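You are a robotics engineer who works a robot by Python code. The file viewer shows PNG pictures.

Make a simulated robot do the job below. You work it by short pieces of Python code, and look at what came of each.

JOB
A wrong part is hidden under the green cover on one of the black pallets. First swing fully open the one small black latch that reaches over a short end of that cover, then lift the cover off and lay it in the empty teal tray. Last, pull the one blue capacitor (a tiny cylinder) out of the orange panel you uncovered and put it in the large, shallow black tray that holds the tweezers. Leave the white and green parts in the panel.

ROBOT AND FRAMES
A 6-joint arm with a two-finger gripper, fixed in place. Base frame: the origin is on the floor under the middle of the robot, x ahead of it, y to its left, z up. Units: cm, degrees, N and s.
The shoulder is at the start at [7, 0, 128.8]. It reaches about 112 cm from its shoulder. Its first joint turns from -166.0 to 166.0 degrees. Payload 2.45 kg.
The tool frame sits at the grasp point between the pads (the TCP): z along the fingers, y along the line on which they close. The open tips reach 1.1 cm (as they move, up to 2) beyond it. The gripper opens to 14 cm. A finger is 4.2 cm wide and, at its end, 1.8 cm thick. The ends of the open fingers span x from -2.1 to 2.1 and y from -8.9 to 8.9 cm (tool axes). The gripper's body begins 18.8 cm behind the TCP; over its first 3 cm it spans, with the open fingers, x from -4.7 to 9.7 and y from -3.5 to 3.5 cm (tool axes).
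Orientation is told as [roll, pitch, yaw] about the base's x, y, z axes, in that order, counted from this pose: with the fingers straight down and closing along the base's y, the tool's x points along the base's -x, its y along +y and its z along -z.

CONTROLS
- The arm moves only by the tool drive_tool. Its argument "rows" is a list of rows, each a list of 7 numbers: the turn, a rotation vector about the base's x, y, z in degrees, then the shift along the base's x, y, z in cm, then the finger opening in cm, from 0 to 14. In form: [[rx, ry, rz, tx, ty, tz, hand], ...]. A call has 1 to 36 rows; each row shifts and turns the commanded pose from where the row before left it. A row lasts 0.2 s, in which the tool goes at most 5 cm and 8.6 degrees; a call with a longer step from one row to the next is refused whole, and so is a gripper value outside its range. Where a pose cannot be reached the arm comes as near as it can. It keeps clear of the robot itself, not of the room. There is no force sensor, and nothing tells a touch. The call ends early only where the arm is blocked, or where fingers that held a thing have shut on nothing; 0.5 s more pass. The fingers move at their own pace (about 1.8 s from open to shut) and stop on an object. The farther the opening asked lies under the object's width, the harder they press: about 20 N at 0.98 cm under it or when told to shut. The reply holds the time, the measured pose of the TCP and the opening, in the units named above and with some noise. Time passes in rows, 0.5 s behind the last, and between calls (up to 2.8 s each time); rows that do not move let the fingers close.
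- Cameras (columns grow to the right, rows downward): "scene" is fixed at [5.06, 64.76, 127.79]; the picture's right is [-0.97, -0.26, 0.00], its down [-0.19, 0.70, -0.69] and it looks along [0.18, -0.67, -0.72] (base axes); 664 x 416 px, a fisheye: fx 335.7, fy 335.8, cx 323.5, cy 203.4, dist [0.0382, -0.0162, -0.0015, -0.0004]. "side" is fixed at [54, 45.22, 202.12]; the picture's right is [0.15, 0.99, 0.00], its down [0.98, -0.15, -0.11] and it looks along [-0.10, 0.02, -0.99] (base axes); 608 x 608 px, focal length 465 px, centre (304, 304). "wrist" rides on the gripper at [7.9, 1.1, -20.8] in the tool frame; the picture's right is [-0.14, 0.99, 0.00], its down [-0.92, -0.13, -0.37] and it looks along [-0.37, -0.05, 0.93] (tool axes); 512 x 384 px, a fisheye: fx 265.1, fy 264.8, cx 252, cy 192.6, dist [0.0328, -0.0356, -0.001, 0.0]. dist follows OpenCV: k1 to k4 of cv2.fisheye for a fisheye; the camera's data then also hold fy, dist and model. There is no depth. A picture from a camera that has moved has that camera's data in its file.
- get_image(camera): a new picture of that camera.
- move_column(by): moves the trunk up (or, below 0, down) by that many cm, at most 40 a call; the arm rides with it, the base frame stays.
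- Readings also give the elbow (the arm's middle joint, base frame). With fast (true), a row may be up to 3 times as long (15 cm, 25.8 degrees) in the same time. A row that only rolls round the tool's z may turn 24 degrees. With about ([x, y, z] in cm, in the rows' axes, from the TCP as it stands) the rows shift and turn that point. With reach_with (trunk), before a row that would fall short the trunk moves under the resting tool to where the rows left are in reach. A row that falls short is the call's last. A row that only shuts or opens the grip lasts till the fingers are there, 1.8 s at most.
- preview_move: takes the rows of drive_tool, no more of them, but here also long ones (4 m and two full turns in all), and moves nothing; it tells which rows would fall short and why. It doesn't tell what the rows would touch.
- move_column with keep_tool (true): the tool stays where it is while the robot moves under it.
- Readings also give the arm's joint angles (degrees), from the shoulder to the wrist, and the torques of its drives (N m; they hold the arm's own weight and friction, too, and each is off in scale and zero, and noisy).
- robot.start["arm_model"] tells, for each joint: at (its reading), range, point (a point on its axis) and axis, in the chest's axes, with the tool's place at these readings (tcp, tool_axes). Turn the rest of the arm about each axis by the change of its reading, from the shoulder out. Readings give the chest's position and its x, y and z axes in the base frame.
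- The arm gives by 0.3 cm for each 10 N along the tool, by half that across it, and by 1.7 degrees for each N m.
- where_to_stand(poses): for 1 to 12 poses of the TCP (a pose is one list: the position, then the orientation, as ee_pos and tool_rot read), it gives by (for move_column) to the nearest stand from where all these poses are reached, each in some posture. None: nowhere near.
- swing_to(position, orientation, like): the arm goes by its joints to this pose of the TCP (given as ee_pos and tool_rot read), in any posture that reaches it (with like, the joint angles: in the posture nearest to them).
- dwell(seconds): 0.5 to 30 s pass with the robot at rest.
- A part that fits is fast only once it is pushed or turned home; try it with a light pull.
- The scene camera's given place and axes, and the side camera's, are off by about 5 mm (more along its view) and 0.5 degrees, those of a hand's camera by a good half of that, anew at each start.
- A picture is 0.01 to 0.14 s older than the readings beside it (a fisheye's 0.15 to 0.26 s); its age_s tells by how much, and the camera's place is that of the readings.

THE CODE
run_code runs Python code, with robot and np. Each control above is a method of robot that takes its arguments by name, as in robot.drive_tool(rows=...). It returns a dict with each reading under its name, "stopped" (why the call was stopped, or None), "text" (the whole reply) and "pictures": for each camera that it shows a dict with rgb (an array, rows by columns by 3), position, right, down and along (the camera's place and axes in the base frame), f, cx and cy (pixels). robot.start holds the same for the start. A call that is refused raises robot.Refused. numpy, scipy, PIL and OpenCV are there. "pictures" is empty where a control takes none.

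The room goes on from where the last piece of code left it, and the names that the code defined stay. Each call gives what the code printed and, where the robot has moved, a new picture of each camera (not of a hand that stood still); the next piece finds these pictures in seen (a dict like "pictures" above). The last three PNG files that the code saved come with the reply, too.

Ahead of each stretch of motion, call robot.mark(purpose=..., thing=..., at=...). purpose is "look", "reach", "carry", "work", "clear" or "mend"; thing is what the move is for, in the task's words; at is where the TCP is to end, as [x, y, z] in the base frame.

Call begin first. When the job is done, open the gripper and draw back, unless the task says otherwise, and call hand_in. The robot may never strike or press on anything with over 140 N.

Request:
begin()

```text
The code runs in /workdir/runs/start0.
time: 0.0
ee_pos: [30.58, 53.16, 105.95]
tool_rot: [-0.1, 0.0, 0.1]
grip_width: 14.0
joint angles: [-66.0, 34.6, 0.0, 97.4, 0.0, 47.9, 66.0]
joint torques: [-0.56, -27.82, -0.84, -9.18, 0.0, 0.18, 0.1]
elbow: [17.85, 24.6, 160.59]
trunk travel left (down, up): [-9.8, 13.2]
chest position: [4.01, -0.11, 128.88]
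chest axes: [[1.0, 0.0004, 0.0], [-0.0004, 1.0, 0.0], [0.0, 0.0, 1.0]]
at 0 s; pictures: scene, wrist, side
```

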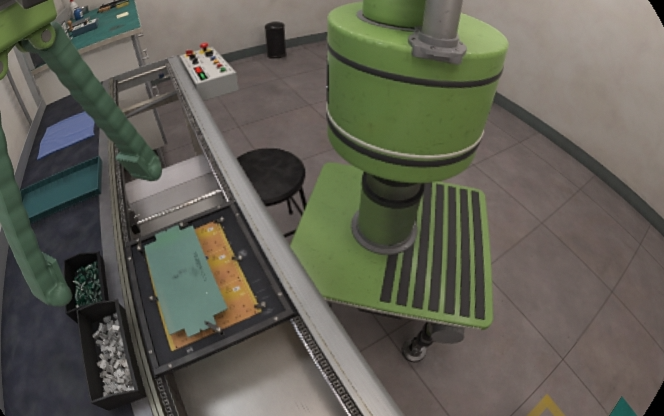

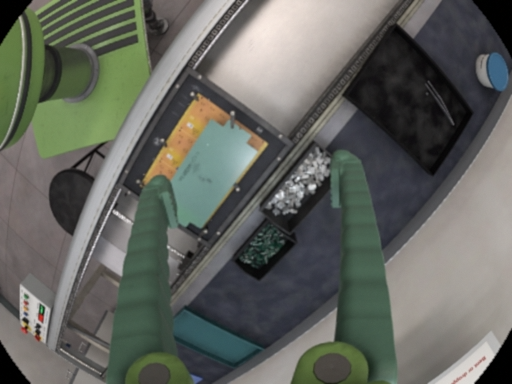

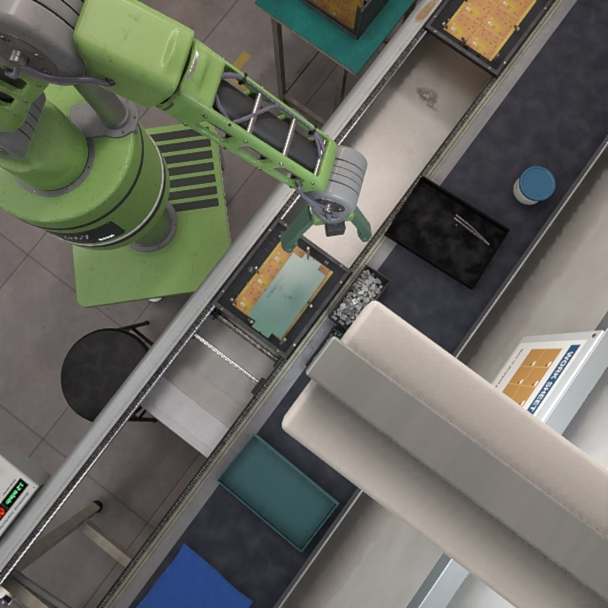

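```python
import cv2, json
from PIL import Image
print(robot.start.keys())
print(robot.start['text'])
print(robot.start['arm_model'])
P=robot.start['pictures']
for k,v in P.items():
    print(k,{a:b for a,b in v.items() if a!='rgb'})
def crop(p,box,s,name):
    im=Image.fromarray(p['rgb']).crop(box); im=im.resize((im.width*s,im.height*s),Image.BICUBIC); im.save(name)
crop(P['scene'],(110,180,310,390),5,'a.png')
crop(P['wrist'],(110,60,310,260),5,'b.png')
crop(P['side'],(200,210,370,380),6,'c.png')
```

```text
dict_keys(['stopped', 'text', 'time', 'ee_pos', 'tool_rot', 'grip_width', 'joint angles', 'joint torques', 'elbow', 'trunk travel left (down, up)', 'chest position', 'chest axes', 'pictures', 'arm_model'])
time: 0.0
ee_pos: [30.58, 53.16, 105.95]
tool_rot: [-0.1, 0.0, 0.1]
grip_width: 14.0
joint angles: [-66.0, 34.6, 0.0, 97.4, 0.0, 47.9, 66.0]
joint torques: [-0.56, -27.82, -0.84, -9.18, 0.0, 0.18, 0.1]
elbow: [17.85, 24.6, 160.59]
trunk travel left (down, up): [-9.8, 13.2]
chest position: [4.01, -0.11, 128.88]
chest axes: [[1.0, 0.0004, 0.0], [-0.0004, 1.0, 0.0], [0.0, 0.0, 1.0]]
{'at': [-66.03, 34.64, 0.0, 97.44, 0.0, 47.91, 65.99], 'range': [[-164.0, 164.0], [-84.0, 118.0], [0.0, 0.0], [2.0, 147.0], [-164.0, 164.0], [-115.0, 115.0], [-172.0, 172.0]], 'point': [[3.0, 0.0, -17.5], [3.0, 0.0, 0.0], [5.88, 6.48, 10.27], [13.95, 24.62, 31.95], [18.74, 35.41, 26.68], [26.62, 53.11, 9.18], [26.62, 53.11, 2.18]], 'axis': [[0.0, 0.0, -1.0], [-0.9137, 0.4063, 0.0], [0.0, 0.0, 0.0], [-0.9137, 0.4063, 0.0], [0.3016, 0.6782, -0.6702], [-0.9137, 0.4063, 0.0], [0.0001, 0.0002, -1.0]], 'slides': [False, False, False, False, False, False, False], 'tcp': [26.62, 53.12, -22.82], 'tool_axes': [[-1.0, -0.0006, -0.0001], [-0.0006, 1.0, 0.0002], [0.0001, 0.0002, -1.0]]}
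scene {'position': array([  5.06,  64.76, 127.79]), 'right': array([-0.9656, -0.2602,  0.    ]), 'down': array([-0.1881,  0.6982, -0.6908]), 'along': array([ 0.1797, -0.667 , -0.7231]), 'f': 335.7, 'cx': 323.5, 'cy': 203.4, 'fy': 335.8, 'dist': array([ 0.0382, -0.0162, -0.0015, -0.0004]), 'model': 'fisheye', 'age_s': 0.189}
wrist {'position': array([ 22.77,  54.15, 126.71]), 'right': array([0.1358, 0.9907, 0.001 ]), 'down': array([ 0.9205, -0.1266,  0.3697]), 'along': array([ 0.3664, -0.0493, -0.9292]), 'f': 265.1, 'cx': 252.0, 'cy': 192.6, 'fy': 264.8, 'dist': array([ 0.0328, -0.0356, -0.001 ,  0.    ]), 'model': 'fisheye', 'age_s': 0.238}
side {'position': array([ 54.  ,  45.22, 202.12]), 'right': array([0.1464, 0.9892, 0.    ]), 'down': array([ 0.9836, -0.1456, -0.1062]), 'along': array([-0.105 ,  0.0155, -0.9943]), 'f': 464.6, 'cx': 304.0, 'cy': 304.0, 'age_s': 0.104}
at 0 s; pictures: a.png, b.png, c.png
```

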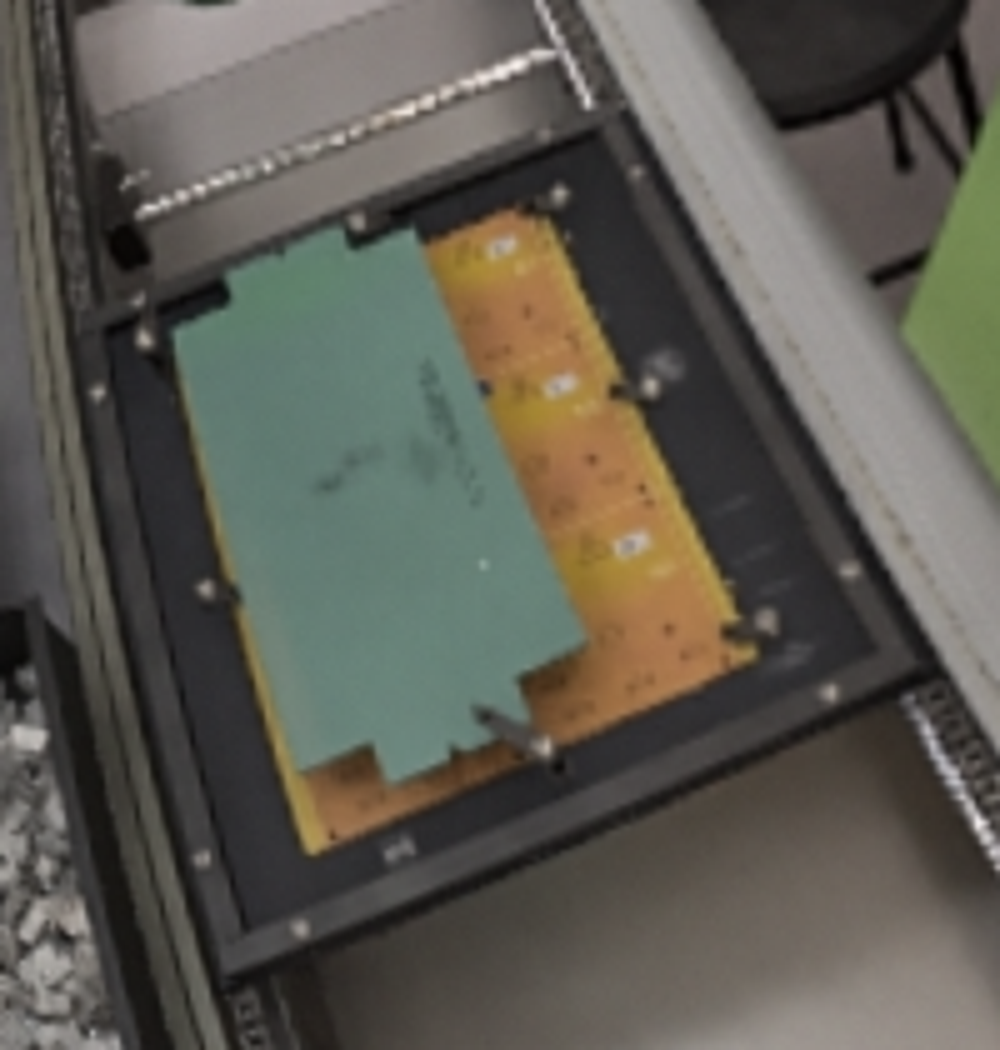

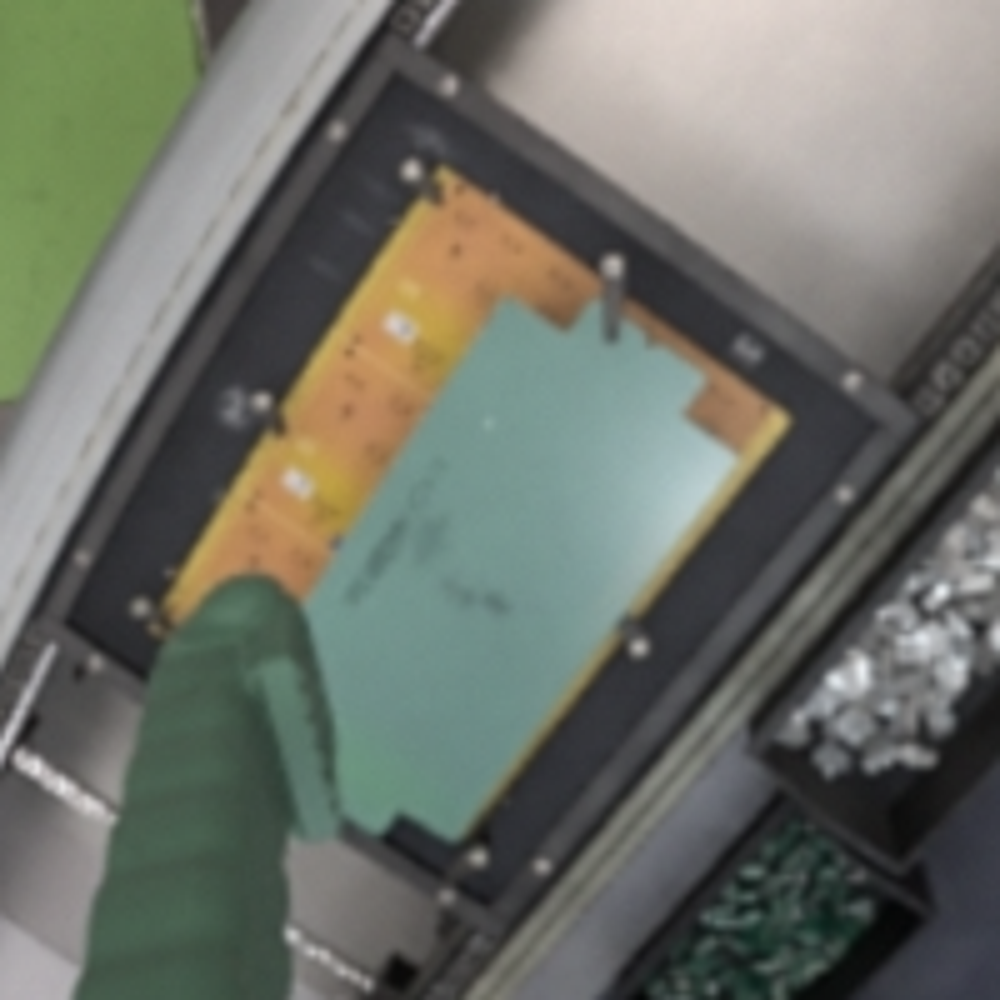

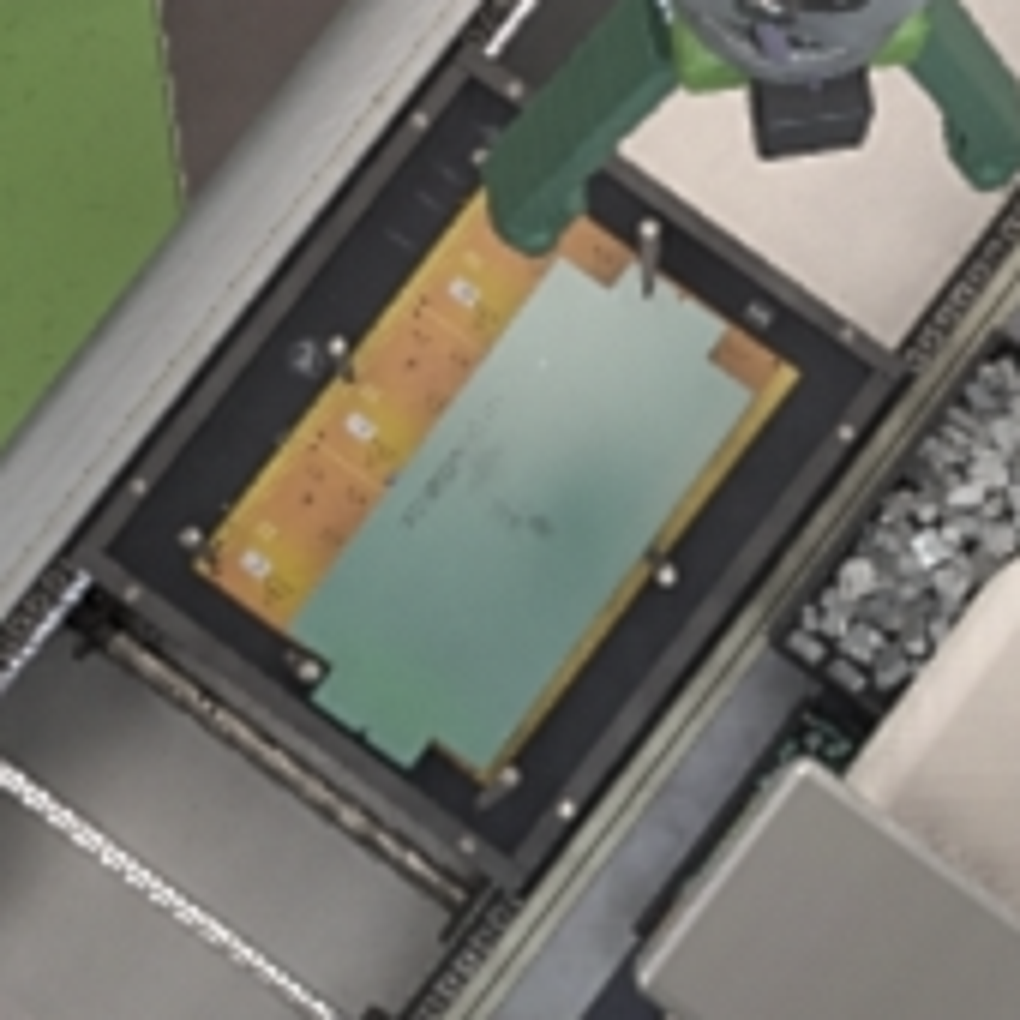

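```python
from scipy.spatial.transform import Rotation as Rot
from scipy.optimize import least_squares
def ray(p,u,v):
    x=(u-p['cx'])/p['f']; y=(v-p['cy'])/p.get('fy',p['f'])
    if p.get('model')=='fisheye':
        td=np.hypot(x,y); k=p['dist']; t=td
        for _ in range(20):
            t-= (t*(1+k[0]*t**2+k[1]*t**4+k[2]*t**6+k[3]*t**8)-td)/(1+3*k[0]*t**2+5*k[1]*t**4+7*k[2]*t**6+9*k[3]*t**8)
        s=np.sin(t)/max(td,1e-9); d=np.array([x*s,y*s,np.cos(t)])
    else: d=np.array([x,y,1.])
    w=d[0]*np.array(p['right'])+d[1]*np.array(p['down'])+d[2]*np.array(p['along'])
    return np.array(p['position'],float), w/np.linalg.norm(w)
def proj(p,X):
    X=np.asarray(X,float); d=X-np.array(p['position'])
    x=d@p['right']; y=d@p['down']; z=d@p['along']
    if p.get('model')=='fisheye':
        r=np.hypot(x,y); t=np.arctan2(r,z); k=p['dist']
        td=t*(1+k[0]*t**2+k[1]*t**4+k[2]*t**6+k[3]*t**8); s=td/np.maximum(r,1e-9)
        return np.stack([p['cx']+p['f']*x*s,p['cy']+p['fy']*y*s],-1)
    return np.stack([p['cx']+p['f']*x/z,p['cy']+p['f']*y/z],-1)
def onz(p,u,v,z):
    o,d=ray(p,u,v); return o+d*(z-o[2])/d[2]
def tri(obs):
    A=np.zeros((3,3)); b=np.zeros(3)
    for p,uv in obs:
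        o,d=ray(p,*uv); M=np.eye(3)-np.outer(d,d); A+=M; b+=M@o
    X=np.linalg.solve(A,b)
    return X,[np.round(proj(p,X)-uv,1) for p,uv in obs]
def avg(cam,n=8):
    ps=[robot.get_image(camera=cam)['pictures'][cam] for _ in range(n)]
    p=dict(ps[-1]); p['rgb']=np.mean([q['rgb'].astype(float) for q in ps],0).round().astype(np.uint8)
    for k in ['position','right','down','along']:
        p[k]=np.mean([q[k] for q in ps],0)
    return p
def crop(p,box,s,name,gamma=1.0,pts=None):
    a=p['rgb']
    if gamma!=1: a=(255*(a/255.)**gamma).astype(np.uint8)
    im=Image.fromarray(a).crop(box); im=np.array(im.resize((im.width*s,im.height*s),Image.LANCZOS))
    if pts is not None:
        for X in pts:
            uv=proj(p,X); cv2.drawMarker(im,(int((uv[0]+.5-box[0])*s),int((uv[1]+.5-box[1])*s)),(255,0,0),cv2.MARKER_CROSS,10,1)
    Image.fromarray(im).save(name)
def c2p(box,s,x,y): return np.array([box[0]+x/s-.5,box[1]+y/s-.5])
A0={c:avg(c,6) for c in ['scene','wrist','side']}
S=lambda x,y:(A0['scene'],c2p((110,180),5,x,y))
W=lambda x,y:(A0['wrist'],c2p((110,60),5,x,y))
D=lambda x,y:(A0['side'],c2p((200,210),6,x,y))
F={'pivot':[S(543,747),W(612,265),D(649,230)],
'tip':[S(477,710),W(612,340),D(648,296)],
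'dot':[S(484,564),W(490,423),D(543,362)],
'c1':[S(587,641),W(506,295),D(560,257)],
'c2':[S(300,771),W(741,456),D(755,394)],
'tab2':[S(390,786),W(706,376),D(729,326)],
'c3':[S(172,331),W(459,842),D(484,779)],
'c4':[S(414,228),D(289,632)],
's1':[S(766,621),W(411,171),D(481,156)],
's2':[S(650,387),W(262,402),D(338,346)],
's3':[S(559,194),W(140,608),D(190,537)],
's4':[S(207,589),W(638,646),D(667,574)],
's5':[S(146,339),W(478,856),D(510,776)],
'f1':[S(829,692),W(450,85),D(514,88)],
'f2':[S(849,569),W(336,130),D(419,119)],
'f3':[S(301,928),W(852,381),D(848,333)],
'f4':[S(202,858),W(843,493),D(846,432)],
'f5':[S(98,392),W(543,866),D(566,807)],
'f6':[S(637,173),W(82,556),D(138,486)],
'pc':[S(311,855),W(792,417),D(799,373)],
'w1':[S(632,544),W(401,325),D(464,293)],
'w2':[S(561,385),W(297,483),D(360,427)],
}
for k,o in F.items():
    X,e=tri(o); print(k,X.round(2),e)
crop(A0['scene'],(180,300,240,350),16,'a.png',0.7)
crop(A0['wrist'],(205,95,265,145),16,'b.png',0.7)
crop(A0['side'],(285,230,335,275),18,'c.png',0.7)
```

```text
pivot [26.   50.26 79.04] [array([0.2, 0.1]), array([0.6, 0.4]), array([-0.4, -0.2])]
tip [28.82 49.76 78.59] [array([0.1, 0.5]), array([0.4, 0.8]), array([-0.5, -0.4])]
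dot [31.13 44.7  78.43] [array([-0.2,  0.5]), array([0. , 0.4]), array([-0.3, -0.2])]
c1 [26.49 46.15 78.36] [array([-0.2,  0.3]), array([0.2, 0.2]), array([-0.3, -0.2])]
c2 [33.87 53.83 78.14] [array([-0.1,  0.8]), array([0.4, 0.8]), array([-0.7, -0.3])]
tab2 [30.65 53.08 78.18] [array([0.1, 0.3]), array([1.1, 0.6]), array([-0.9, -0.3])]
c3 [49.16 39.43 77.48] [array([0.3, 1.4]), array([-0.6,  1.6]), array([-0.2, -0.5])]
c4 [41.51 31.7  78.01] [array([-0.4,  0.3]), array([-0.4, -0.2])]
s1 [21.27 43.31 77.73] [array([-0.2, -0. ]), array([ 0.1, -0.3]), array([-0.1,  0.1])]
s2 [28.92 35.67 77.55] [array([-0.2,  0.5]), array([-0.4,  0.2]), array([-0.1, -0.1])]
s3 [36.56 27.96 77.37] [array([0.2, 0.8]), array([-0.8,  0.8]), array([ 0.2, -0.2])]
s4 [41.26 48.75 77.29] [array([0.3, 0.7]), array([0.5, 1.1]), array([-0.6, -0.4])]
s5 [49.26 40.57 78.52] [array([0.2, 0.9]), array([0. , 1.1]), array([-0.5, -0.4])]
f1 [18.38 45.24 77.87] [array([-0.4,  0.2]), array([-0.2, -0.4]), array([-0.1,  0.1])]
f2 [19.21 40.78 77.94] [array([-0.2,  0.1]), array([-0.2, -0.3]), array([-0. ,  0.1])]
f3 [31.66 58.45 77.45] [array([0.2, 0.3]), array([1. , 0.6]), array([-0.8, -0.1])]
f4 [36.08 57.66 77.33] [array([0.6, 0.4]), array([1.1, 1. ]), array([-0.8, -0.3])]
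f5 [50.94 42.86 77.15] [array([0.5, 1.1]), array([-0.2,  1.4]), array([-0.2, -0.4])]
f6 [33.91 25.92 77.3 ] [array([0.2, 0.7]), array([-0.6,  0.7]), array([ 0.2, -0.1])]
pc [32.96 56.02 76.6 ] [array([-0. ,  0.7]), array([0.7, 0.8]), array([-0.9, -0.3])]
w1 [27.13 41.62 76.83] [array([-0. ,  0.5]), array([-0.1,  0.6]), array([-0.2, -0.3])]
w2 [32.58 36.11 76.76] [array([0.2, 0.4]), array([-0.2,  0.6]), array([-0. , -0.2])]
at 0 s; pictures: a.png, b.png, c.png
```

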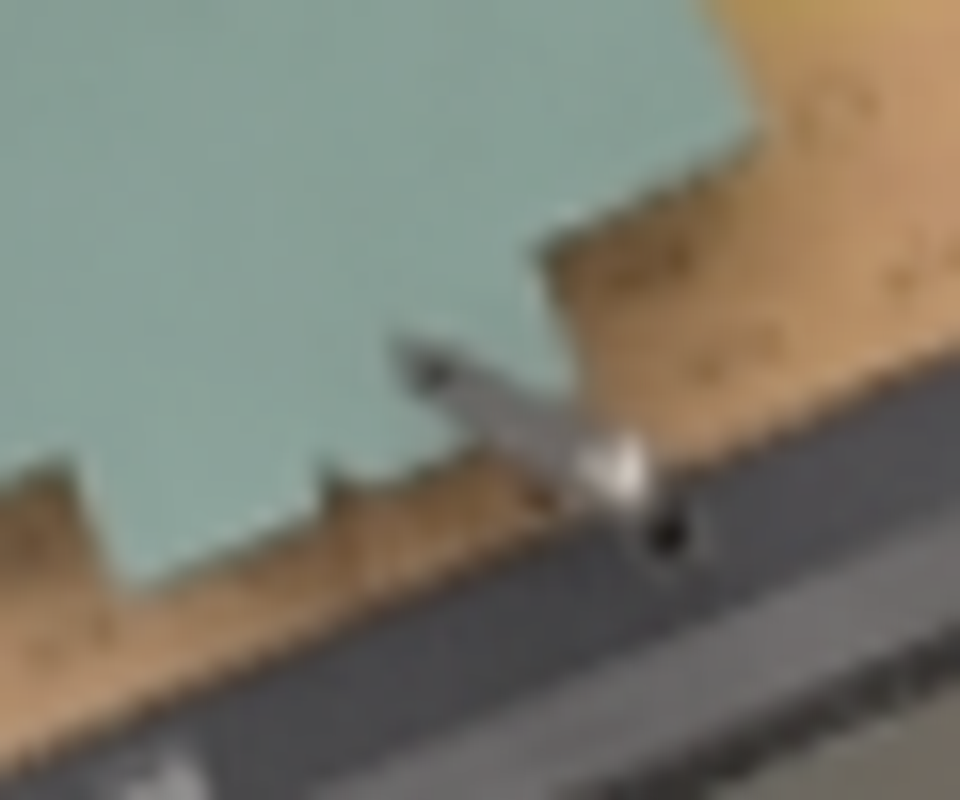

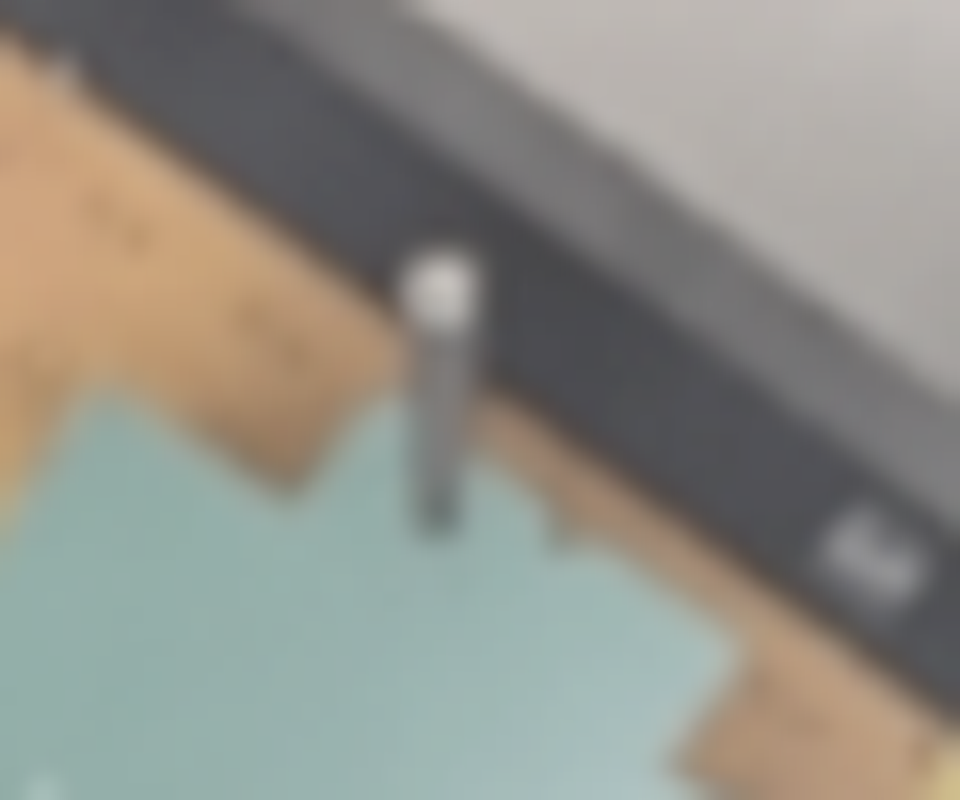

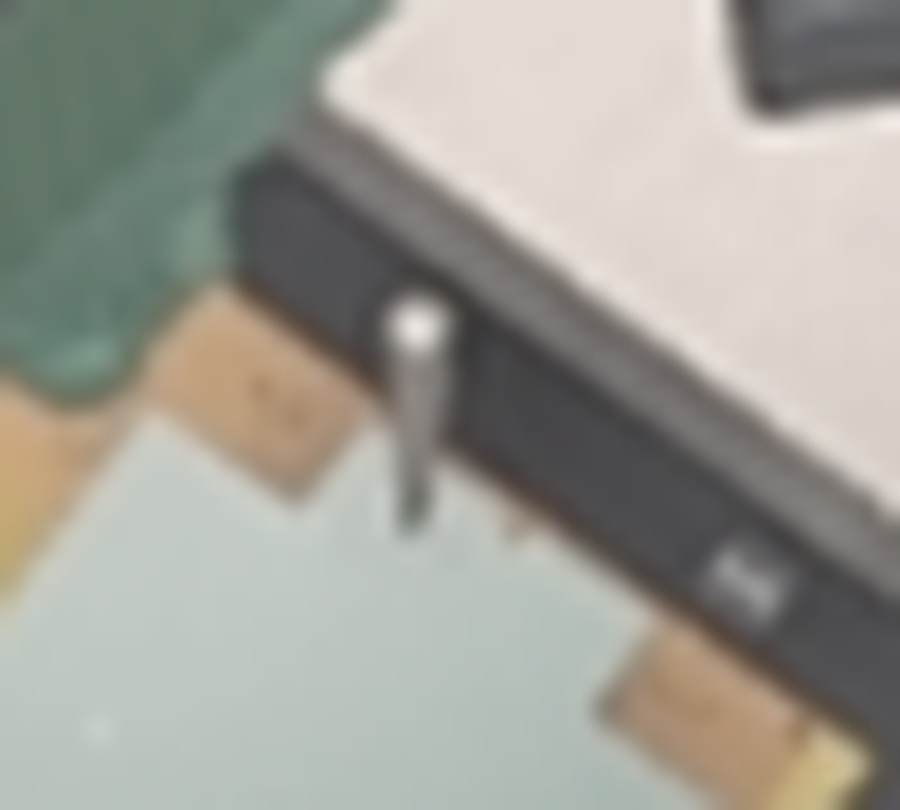

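```python
crop(A0['scene'],(130,205,230,265),10,'a.png',0.55)
crop(A0['side'],(225,295,305,360),13,'b.png',0.55)
crop(A0['scene'],(0,0,220,330),4,'c.png',0.8)
```

```text
at 0 s; pictures: a.png, b.png, c.png
```

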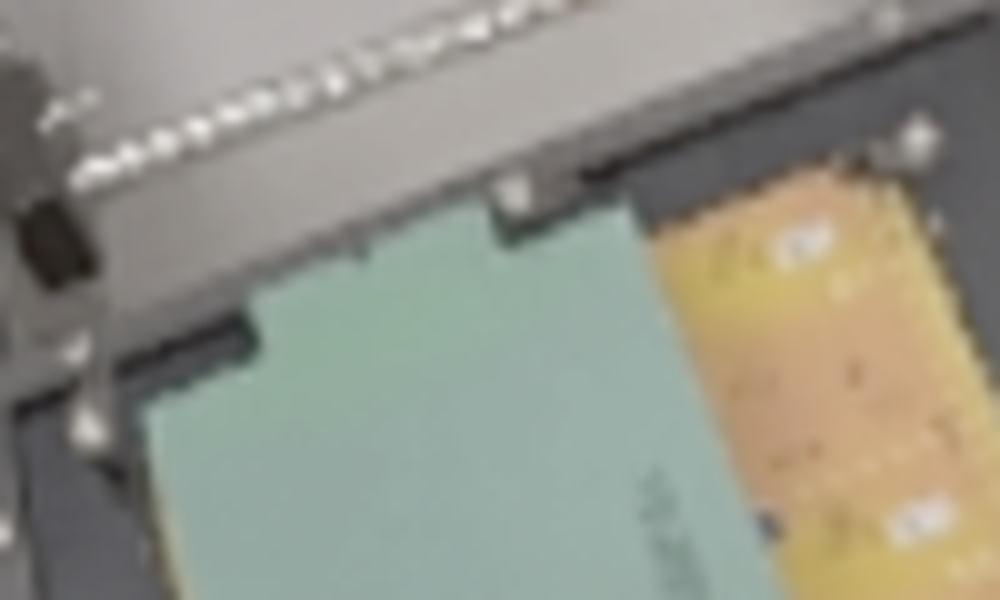

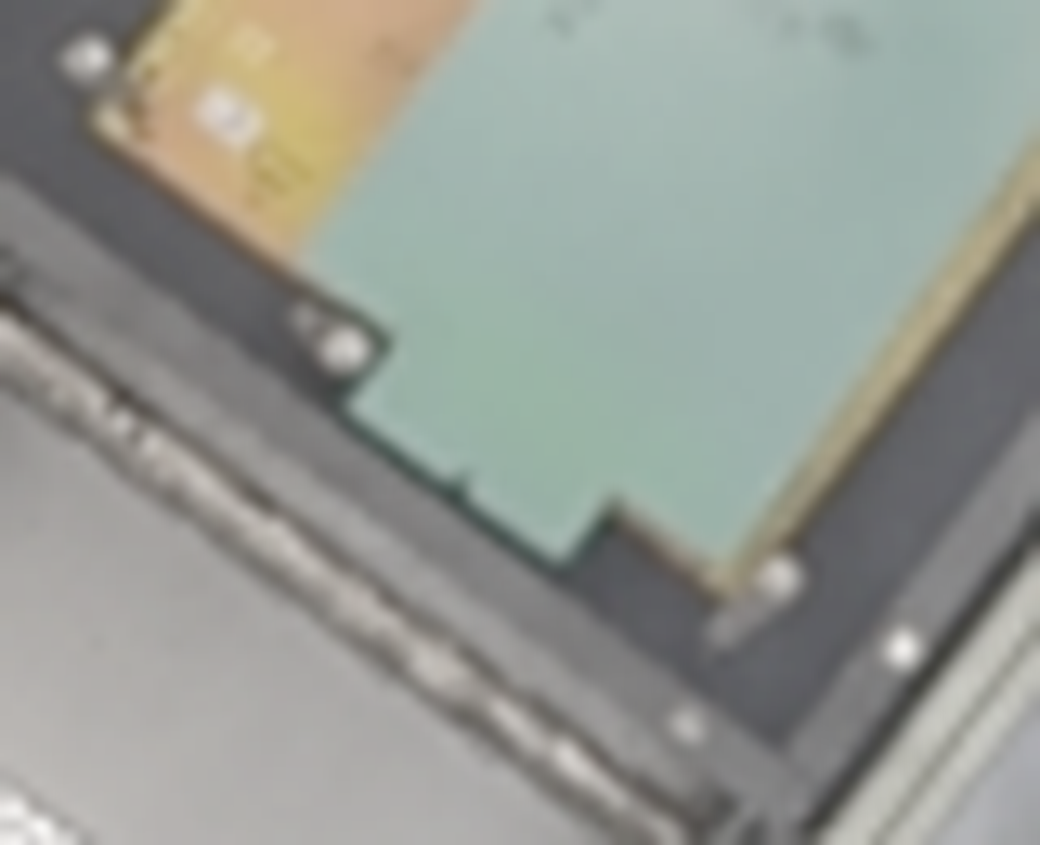

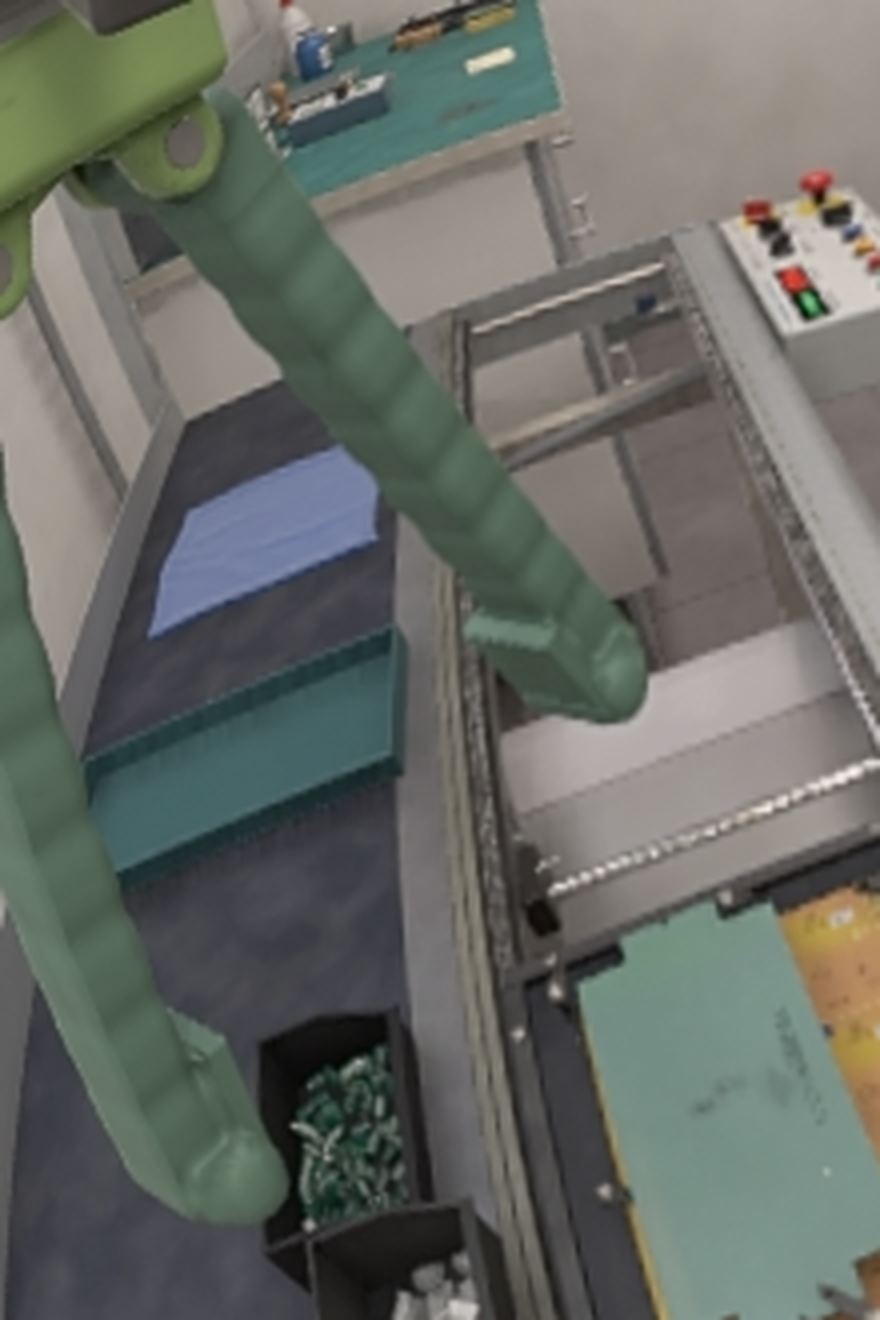

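```python
print('blue',tri([S(485,388),W(337,542),D(388,480)]))
crop(A0['side'],(200,420,360,570),6,'a.png',0.7)
crop(A0['wrist'],(110,130,420,384),3,'b.png',0.8)
crop(A0['side'],(260,140,530,310),4,'c.png',0.6)
```

```text
blue (array([35.24977009, 37.1720556 , 76.89570949]), [array([0.7, 0.4]), array([-0.6,  0.9]), array([ 0.5, -0.1])])
at 0 s; pictures: a.png, b.png, c.png
```

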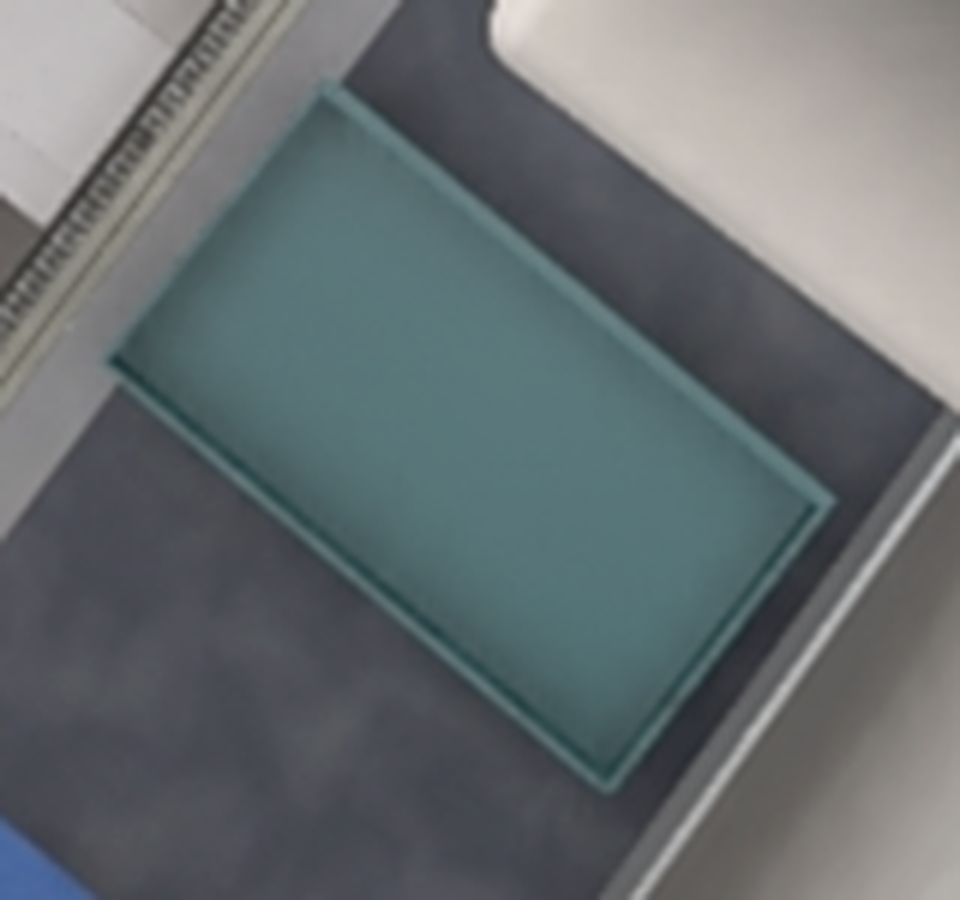

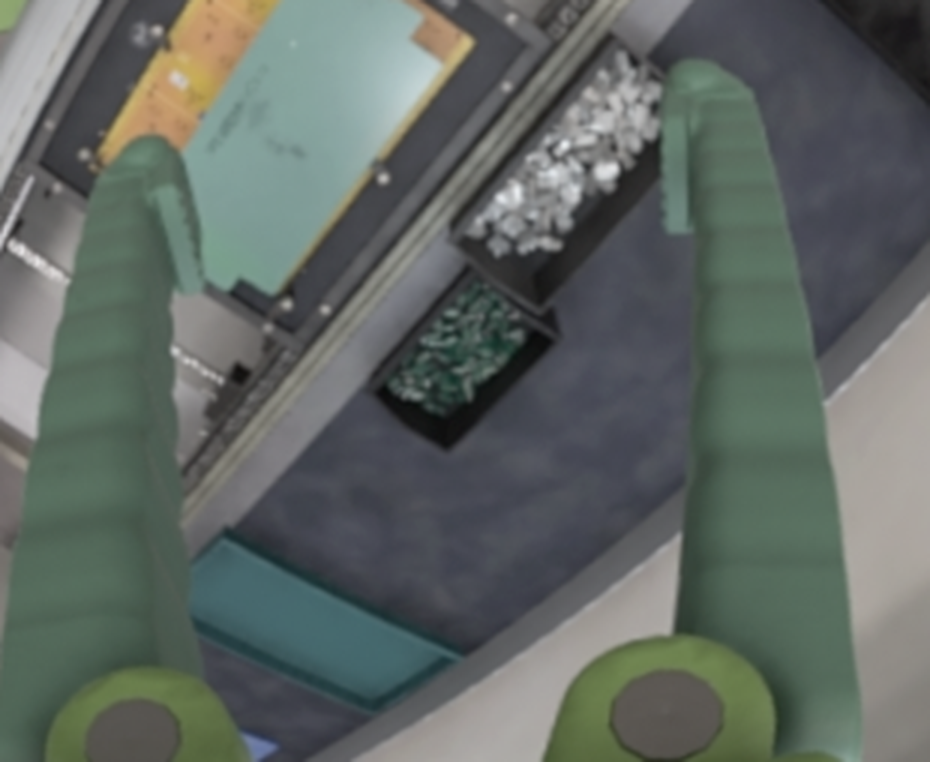

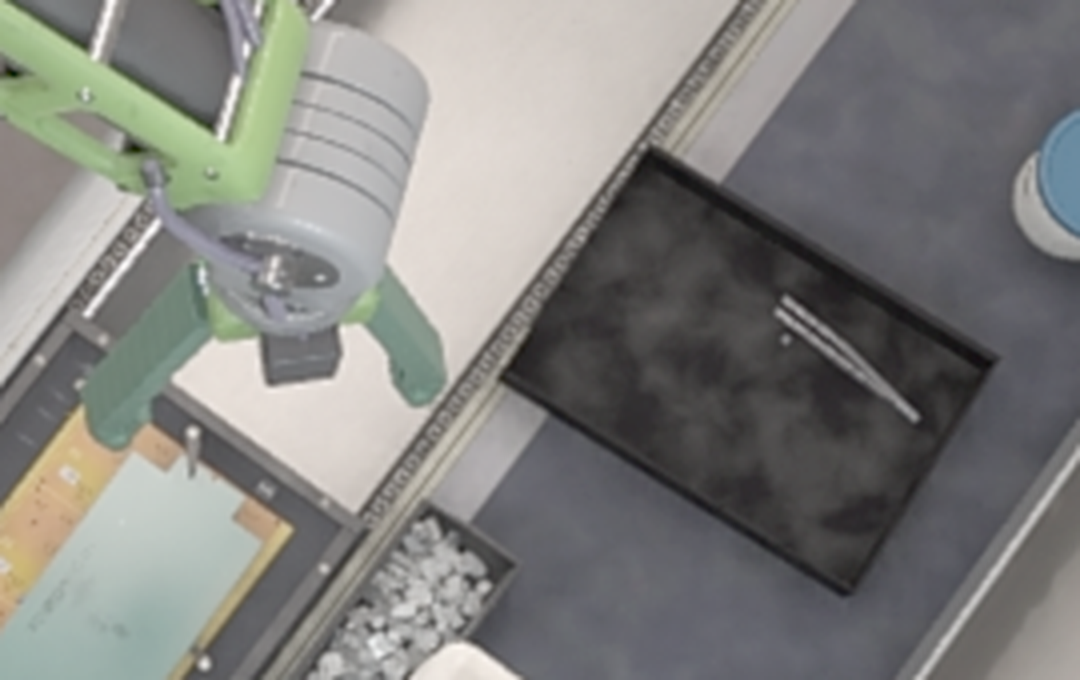

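```python
Sg=lambda x,y:(A0['scene'],c2p((0,0),4,x,y))
Wg=lambda x,y:(A0['wrist'],c2p((110,130),3,x,y))
Dg=lambda x,y:(A0['side'],c2p((200,420),6,x,y))
Dh=lambda x,y:(A0['side'],c2p((260,140),4,x,y))
print('teal near-left',tri([Sg(398,750),Wg(224,538),Dg(324,90)]))
print('teal near-right',tri([Sg(394,624),Dg(105,360)]))
print('teal far-left',tri([Wg(464,658),Dg(835,502)]))
print('teal far-right',tri([Wg(377,712),Dg(609,797)]))
for uv in [(324,90),(105,360),(835,502),(609,797)]:
    p,q=Dg(*uv); print([onz(p,*q,z).round(1) for z in (76,78)])
crop(A0['wrist'],(330,10,490,190),6,'a.png',0.55)
crop(A0['scene'],(10,140,130,240),8,'b.png',0.6)
crop(A0['scene'],(50,235,170,416),6,'c.png',0.55)
```

```text
teal near-left (array([72.58190821, 28.9781588 , 78.37928301]), [array([-0.6,  2.1]), array([-0.9,  1.3]), array([-0.8, -0.6])])
teal near-right (array([82.39709019, 18.58579309, 79.36232513]), [array([ 0.1, -0.1]), array([0.1, 0.1])])
teal far-left (array([93.12743516, 48.35558804, 77.88101816]), [array([ 0.2, -0. ]), array([-0.3,  0. ])])
teal far-right (array([103.86813501,  37.21703088,  77.35185122]), [array([-0.5, -0. ]), array([0.6, 0.1])])
[array([73.1, 28.9, 76. ]), array([72.8, 29.1, 78. ])]
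[array([83.2, 17.8, 76. ]), array([82.7, 18.3, 78. ])]
[array([93.7, 48.5, 76. ]), array([93.1, 48.4, 78. ])]
[array([104.4,  37. ,  76. ]), array([103.6,  37.1,  78. ])]
at 0 s; pictures: a.png, b.png, c.png
```

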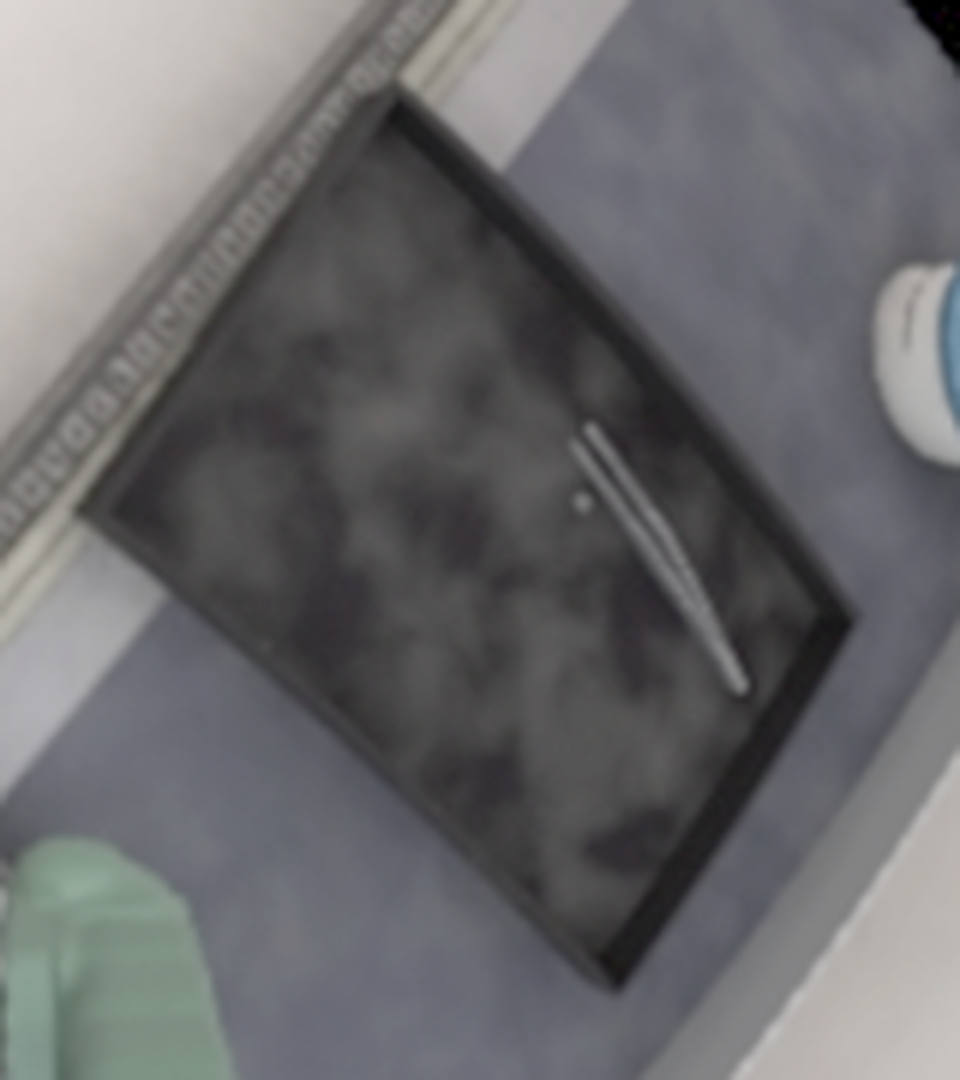

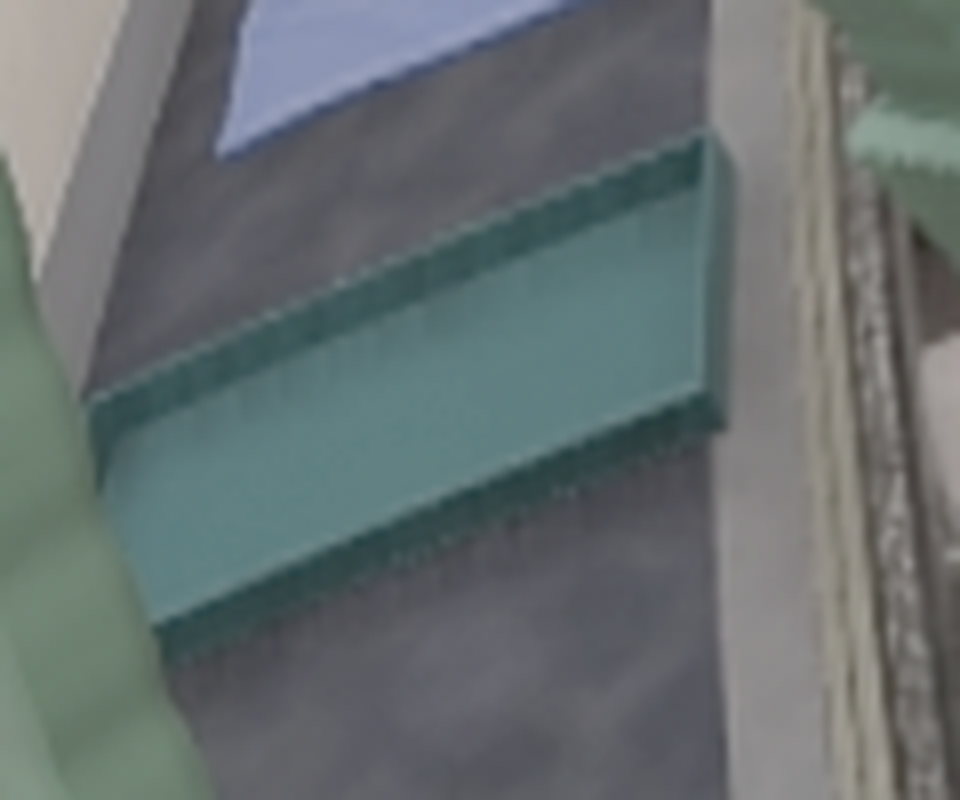

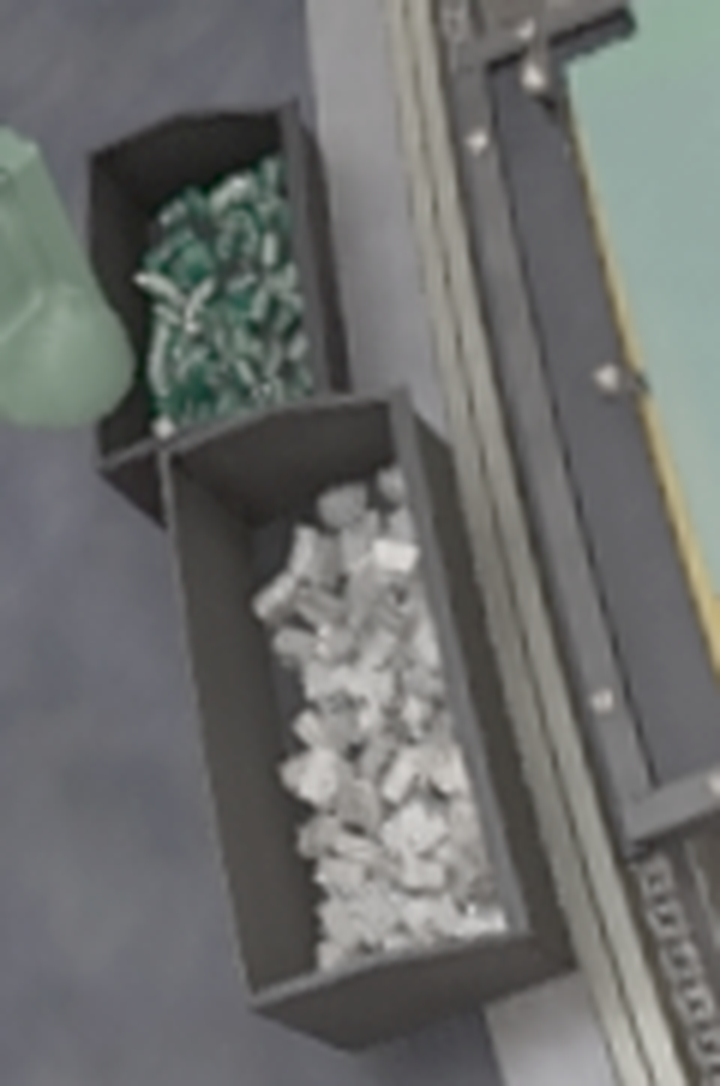

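```python
Wh=lambda x,y:(A0['wrist'],c2p((330,10),6,x,y))
Sh=lambda x,y:(A0['scene'],c2p((10,140),8,x,y))
for n,o in {'b1':[Wh(76,510),Dh(498,377)],'b2':[Wh(394,76),Dh(648,143)],'b3':[Wh(860,615),Dh(1000,358)],'b4':[Wh(614,997),Dh(847,598)],
 'tw':[Wh(742,690),Dh(917,419)],'tw2':[Wh(589,426),Dh(784,297)],'dot':[Wh(582,502),Dh(785,341)],
 'tealNL':[Sh(702,385),Wg(224,538),Dg(324,92)],'tealNLb':[Sh(724,430),Wg(228,526),Dg(330,78)],'tealNR':[Sh(709,130),Dg(105,360)],
 'cloth':[Sh(217,160),(A0['side'],np.array([185.5,543.5]))],'cloth2':[Sh(217,160),Wg(279,747),(A0['side'],np.array([251,598]))]}.items():
    X,e=tri(o); print(n,X.round(2),e)
crop(A0['scene'],(95,115,175,195),12,'a.png',0.8)
crop(A0['scene'],(10,230,90,315),12,'b.png',0.8)
crop(A0['side'],(270,190,380,260),9,'c.png',0.7)
```

```text
b1 [24.8  71.62 76.44] [array([ 1.5, -0.8]), array([-1. ,  0.7])]
b2 [ 9.85 84.96 76.65] [array([ 0.2, -0.6]), array([-0.1,  0.5])]
b3 [ 28.82 105.75  77.76] [array([ 0.4, -0.5]), array([-0.3,  0.6])]
b4 [43.44 92.39 78.02] [array([-0.2,  0.1]), array([ 0.1, -0.1])]
tw [31.99 99.81 76.55] [array([ 0.6, -0.6]), array([-0.5,  0.7])]
tw2 [22.04 92.53 75.93] [array([ 0.6, -0.9]), array([-0.5,  0.9])]
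dot [24.96 92.24 75.51] [array([ 0.4, -0.5]), array([-0.3,  0.6])]
tealNL [72.71 29.1  78.41] [array([0.5, 1.6]), array([-0.4,  1.7]), array([-0.3, -0.5])]
tealNLb [72.45 29.29 76.91] [array([0.4, 1. ]), array([-0.3,  1.1]), array([-0.1, -0.3])]
tealNR [82.42 18.57 79.25] [array([ 0.1, -0.1]), array([0.1, 0.1])]
cloth [96.44 20.01 85.71] [array([ 21.9, -23.1]), array([40.1,  2.6])]
cloth2 [113.02  23.28  77.21] [array([0.8, 0. ]), array([-0.4,  0.4]), array([1.4, 0.2])]
at 0 s; pictures: a.png, b.png, c.png
```

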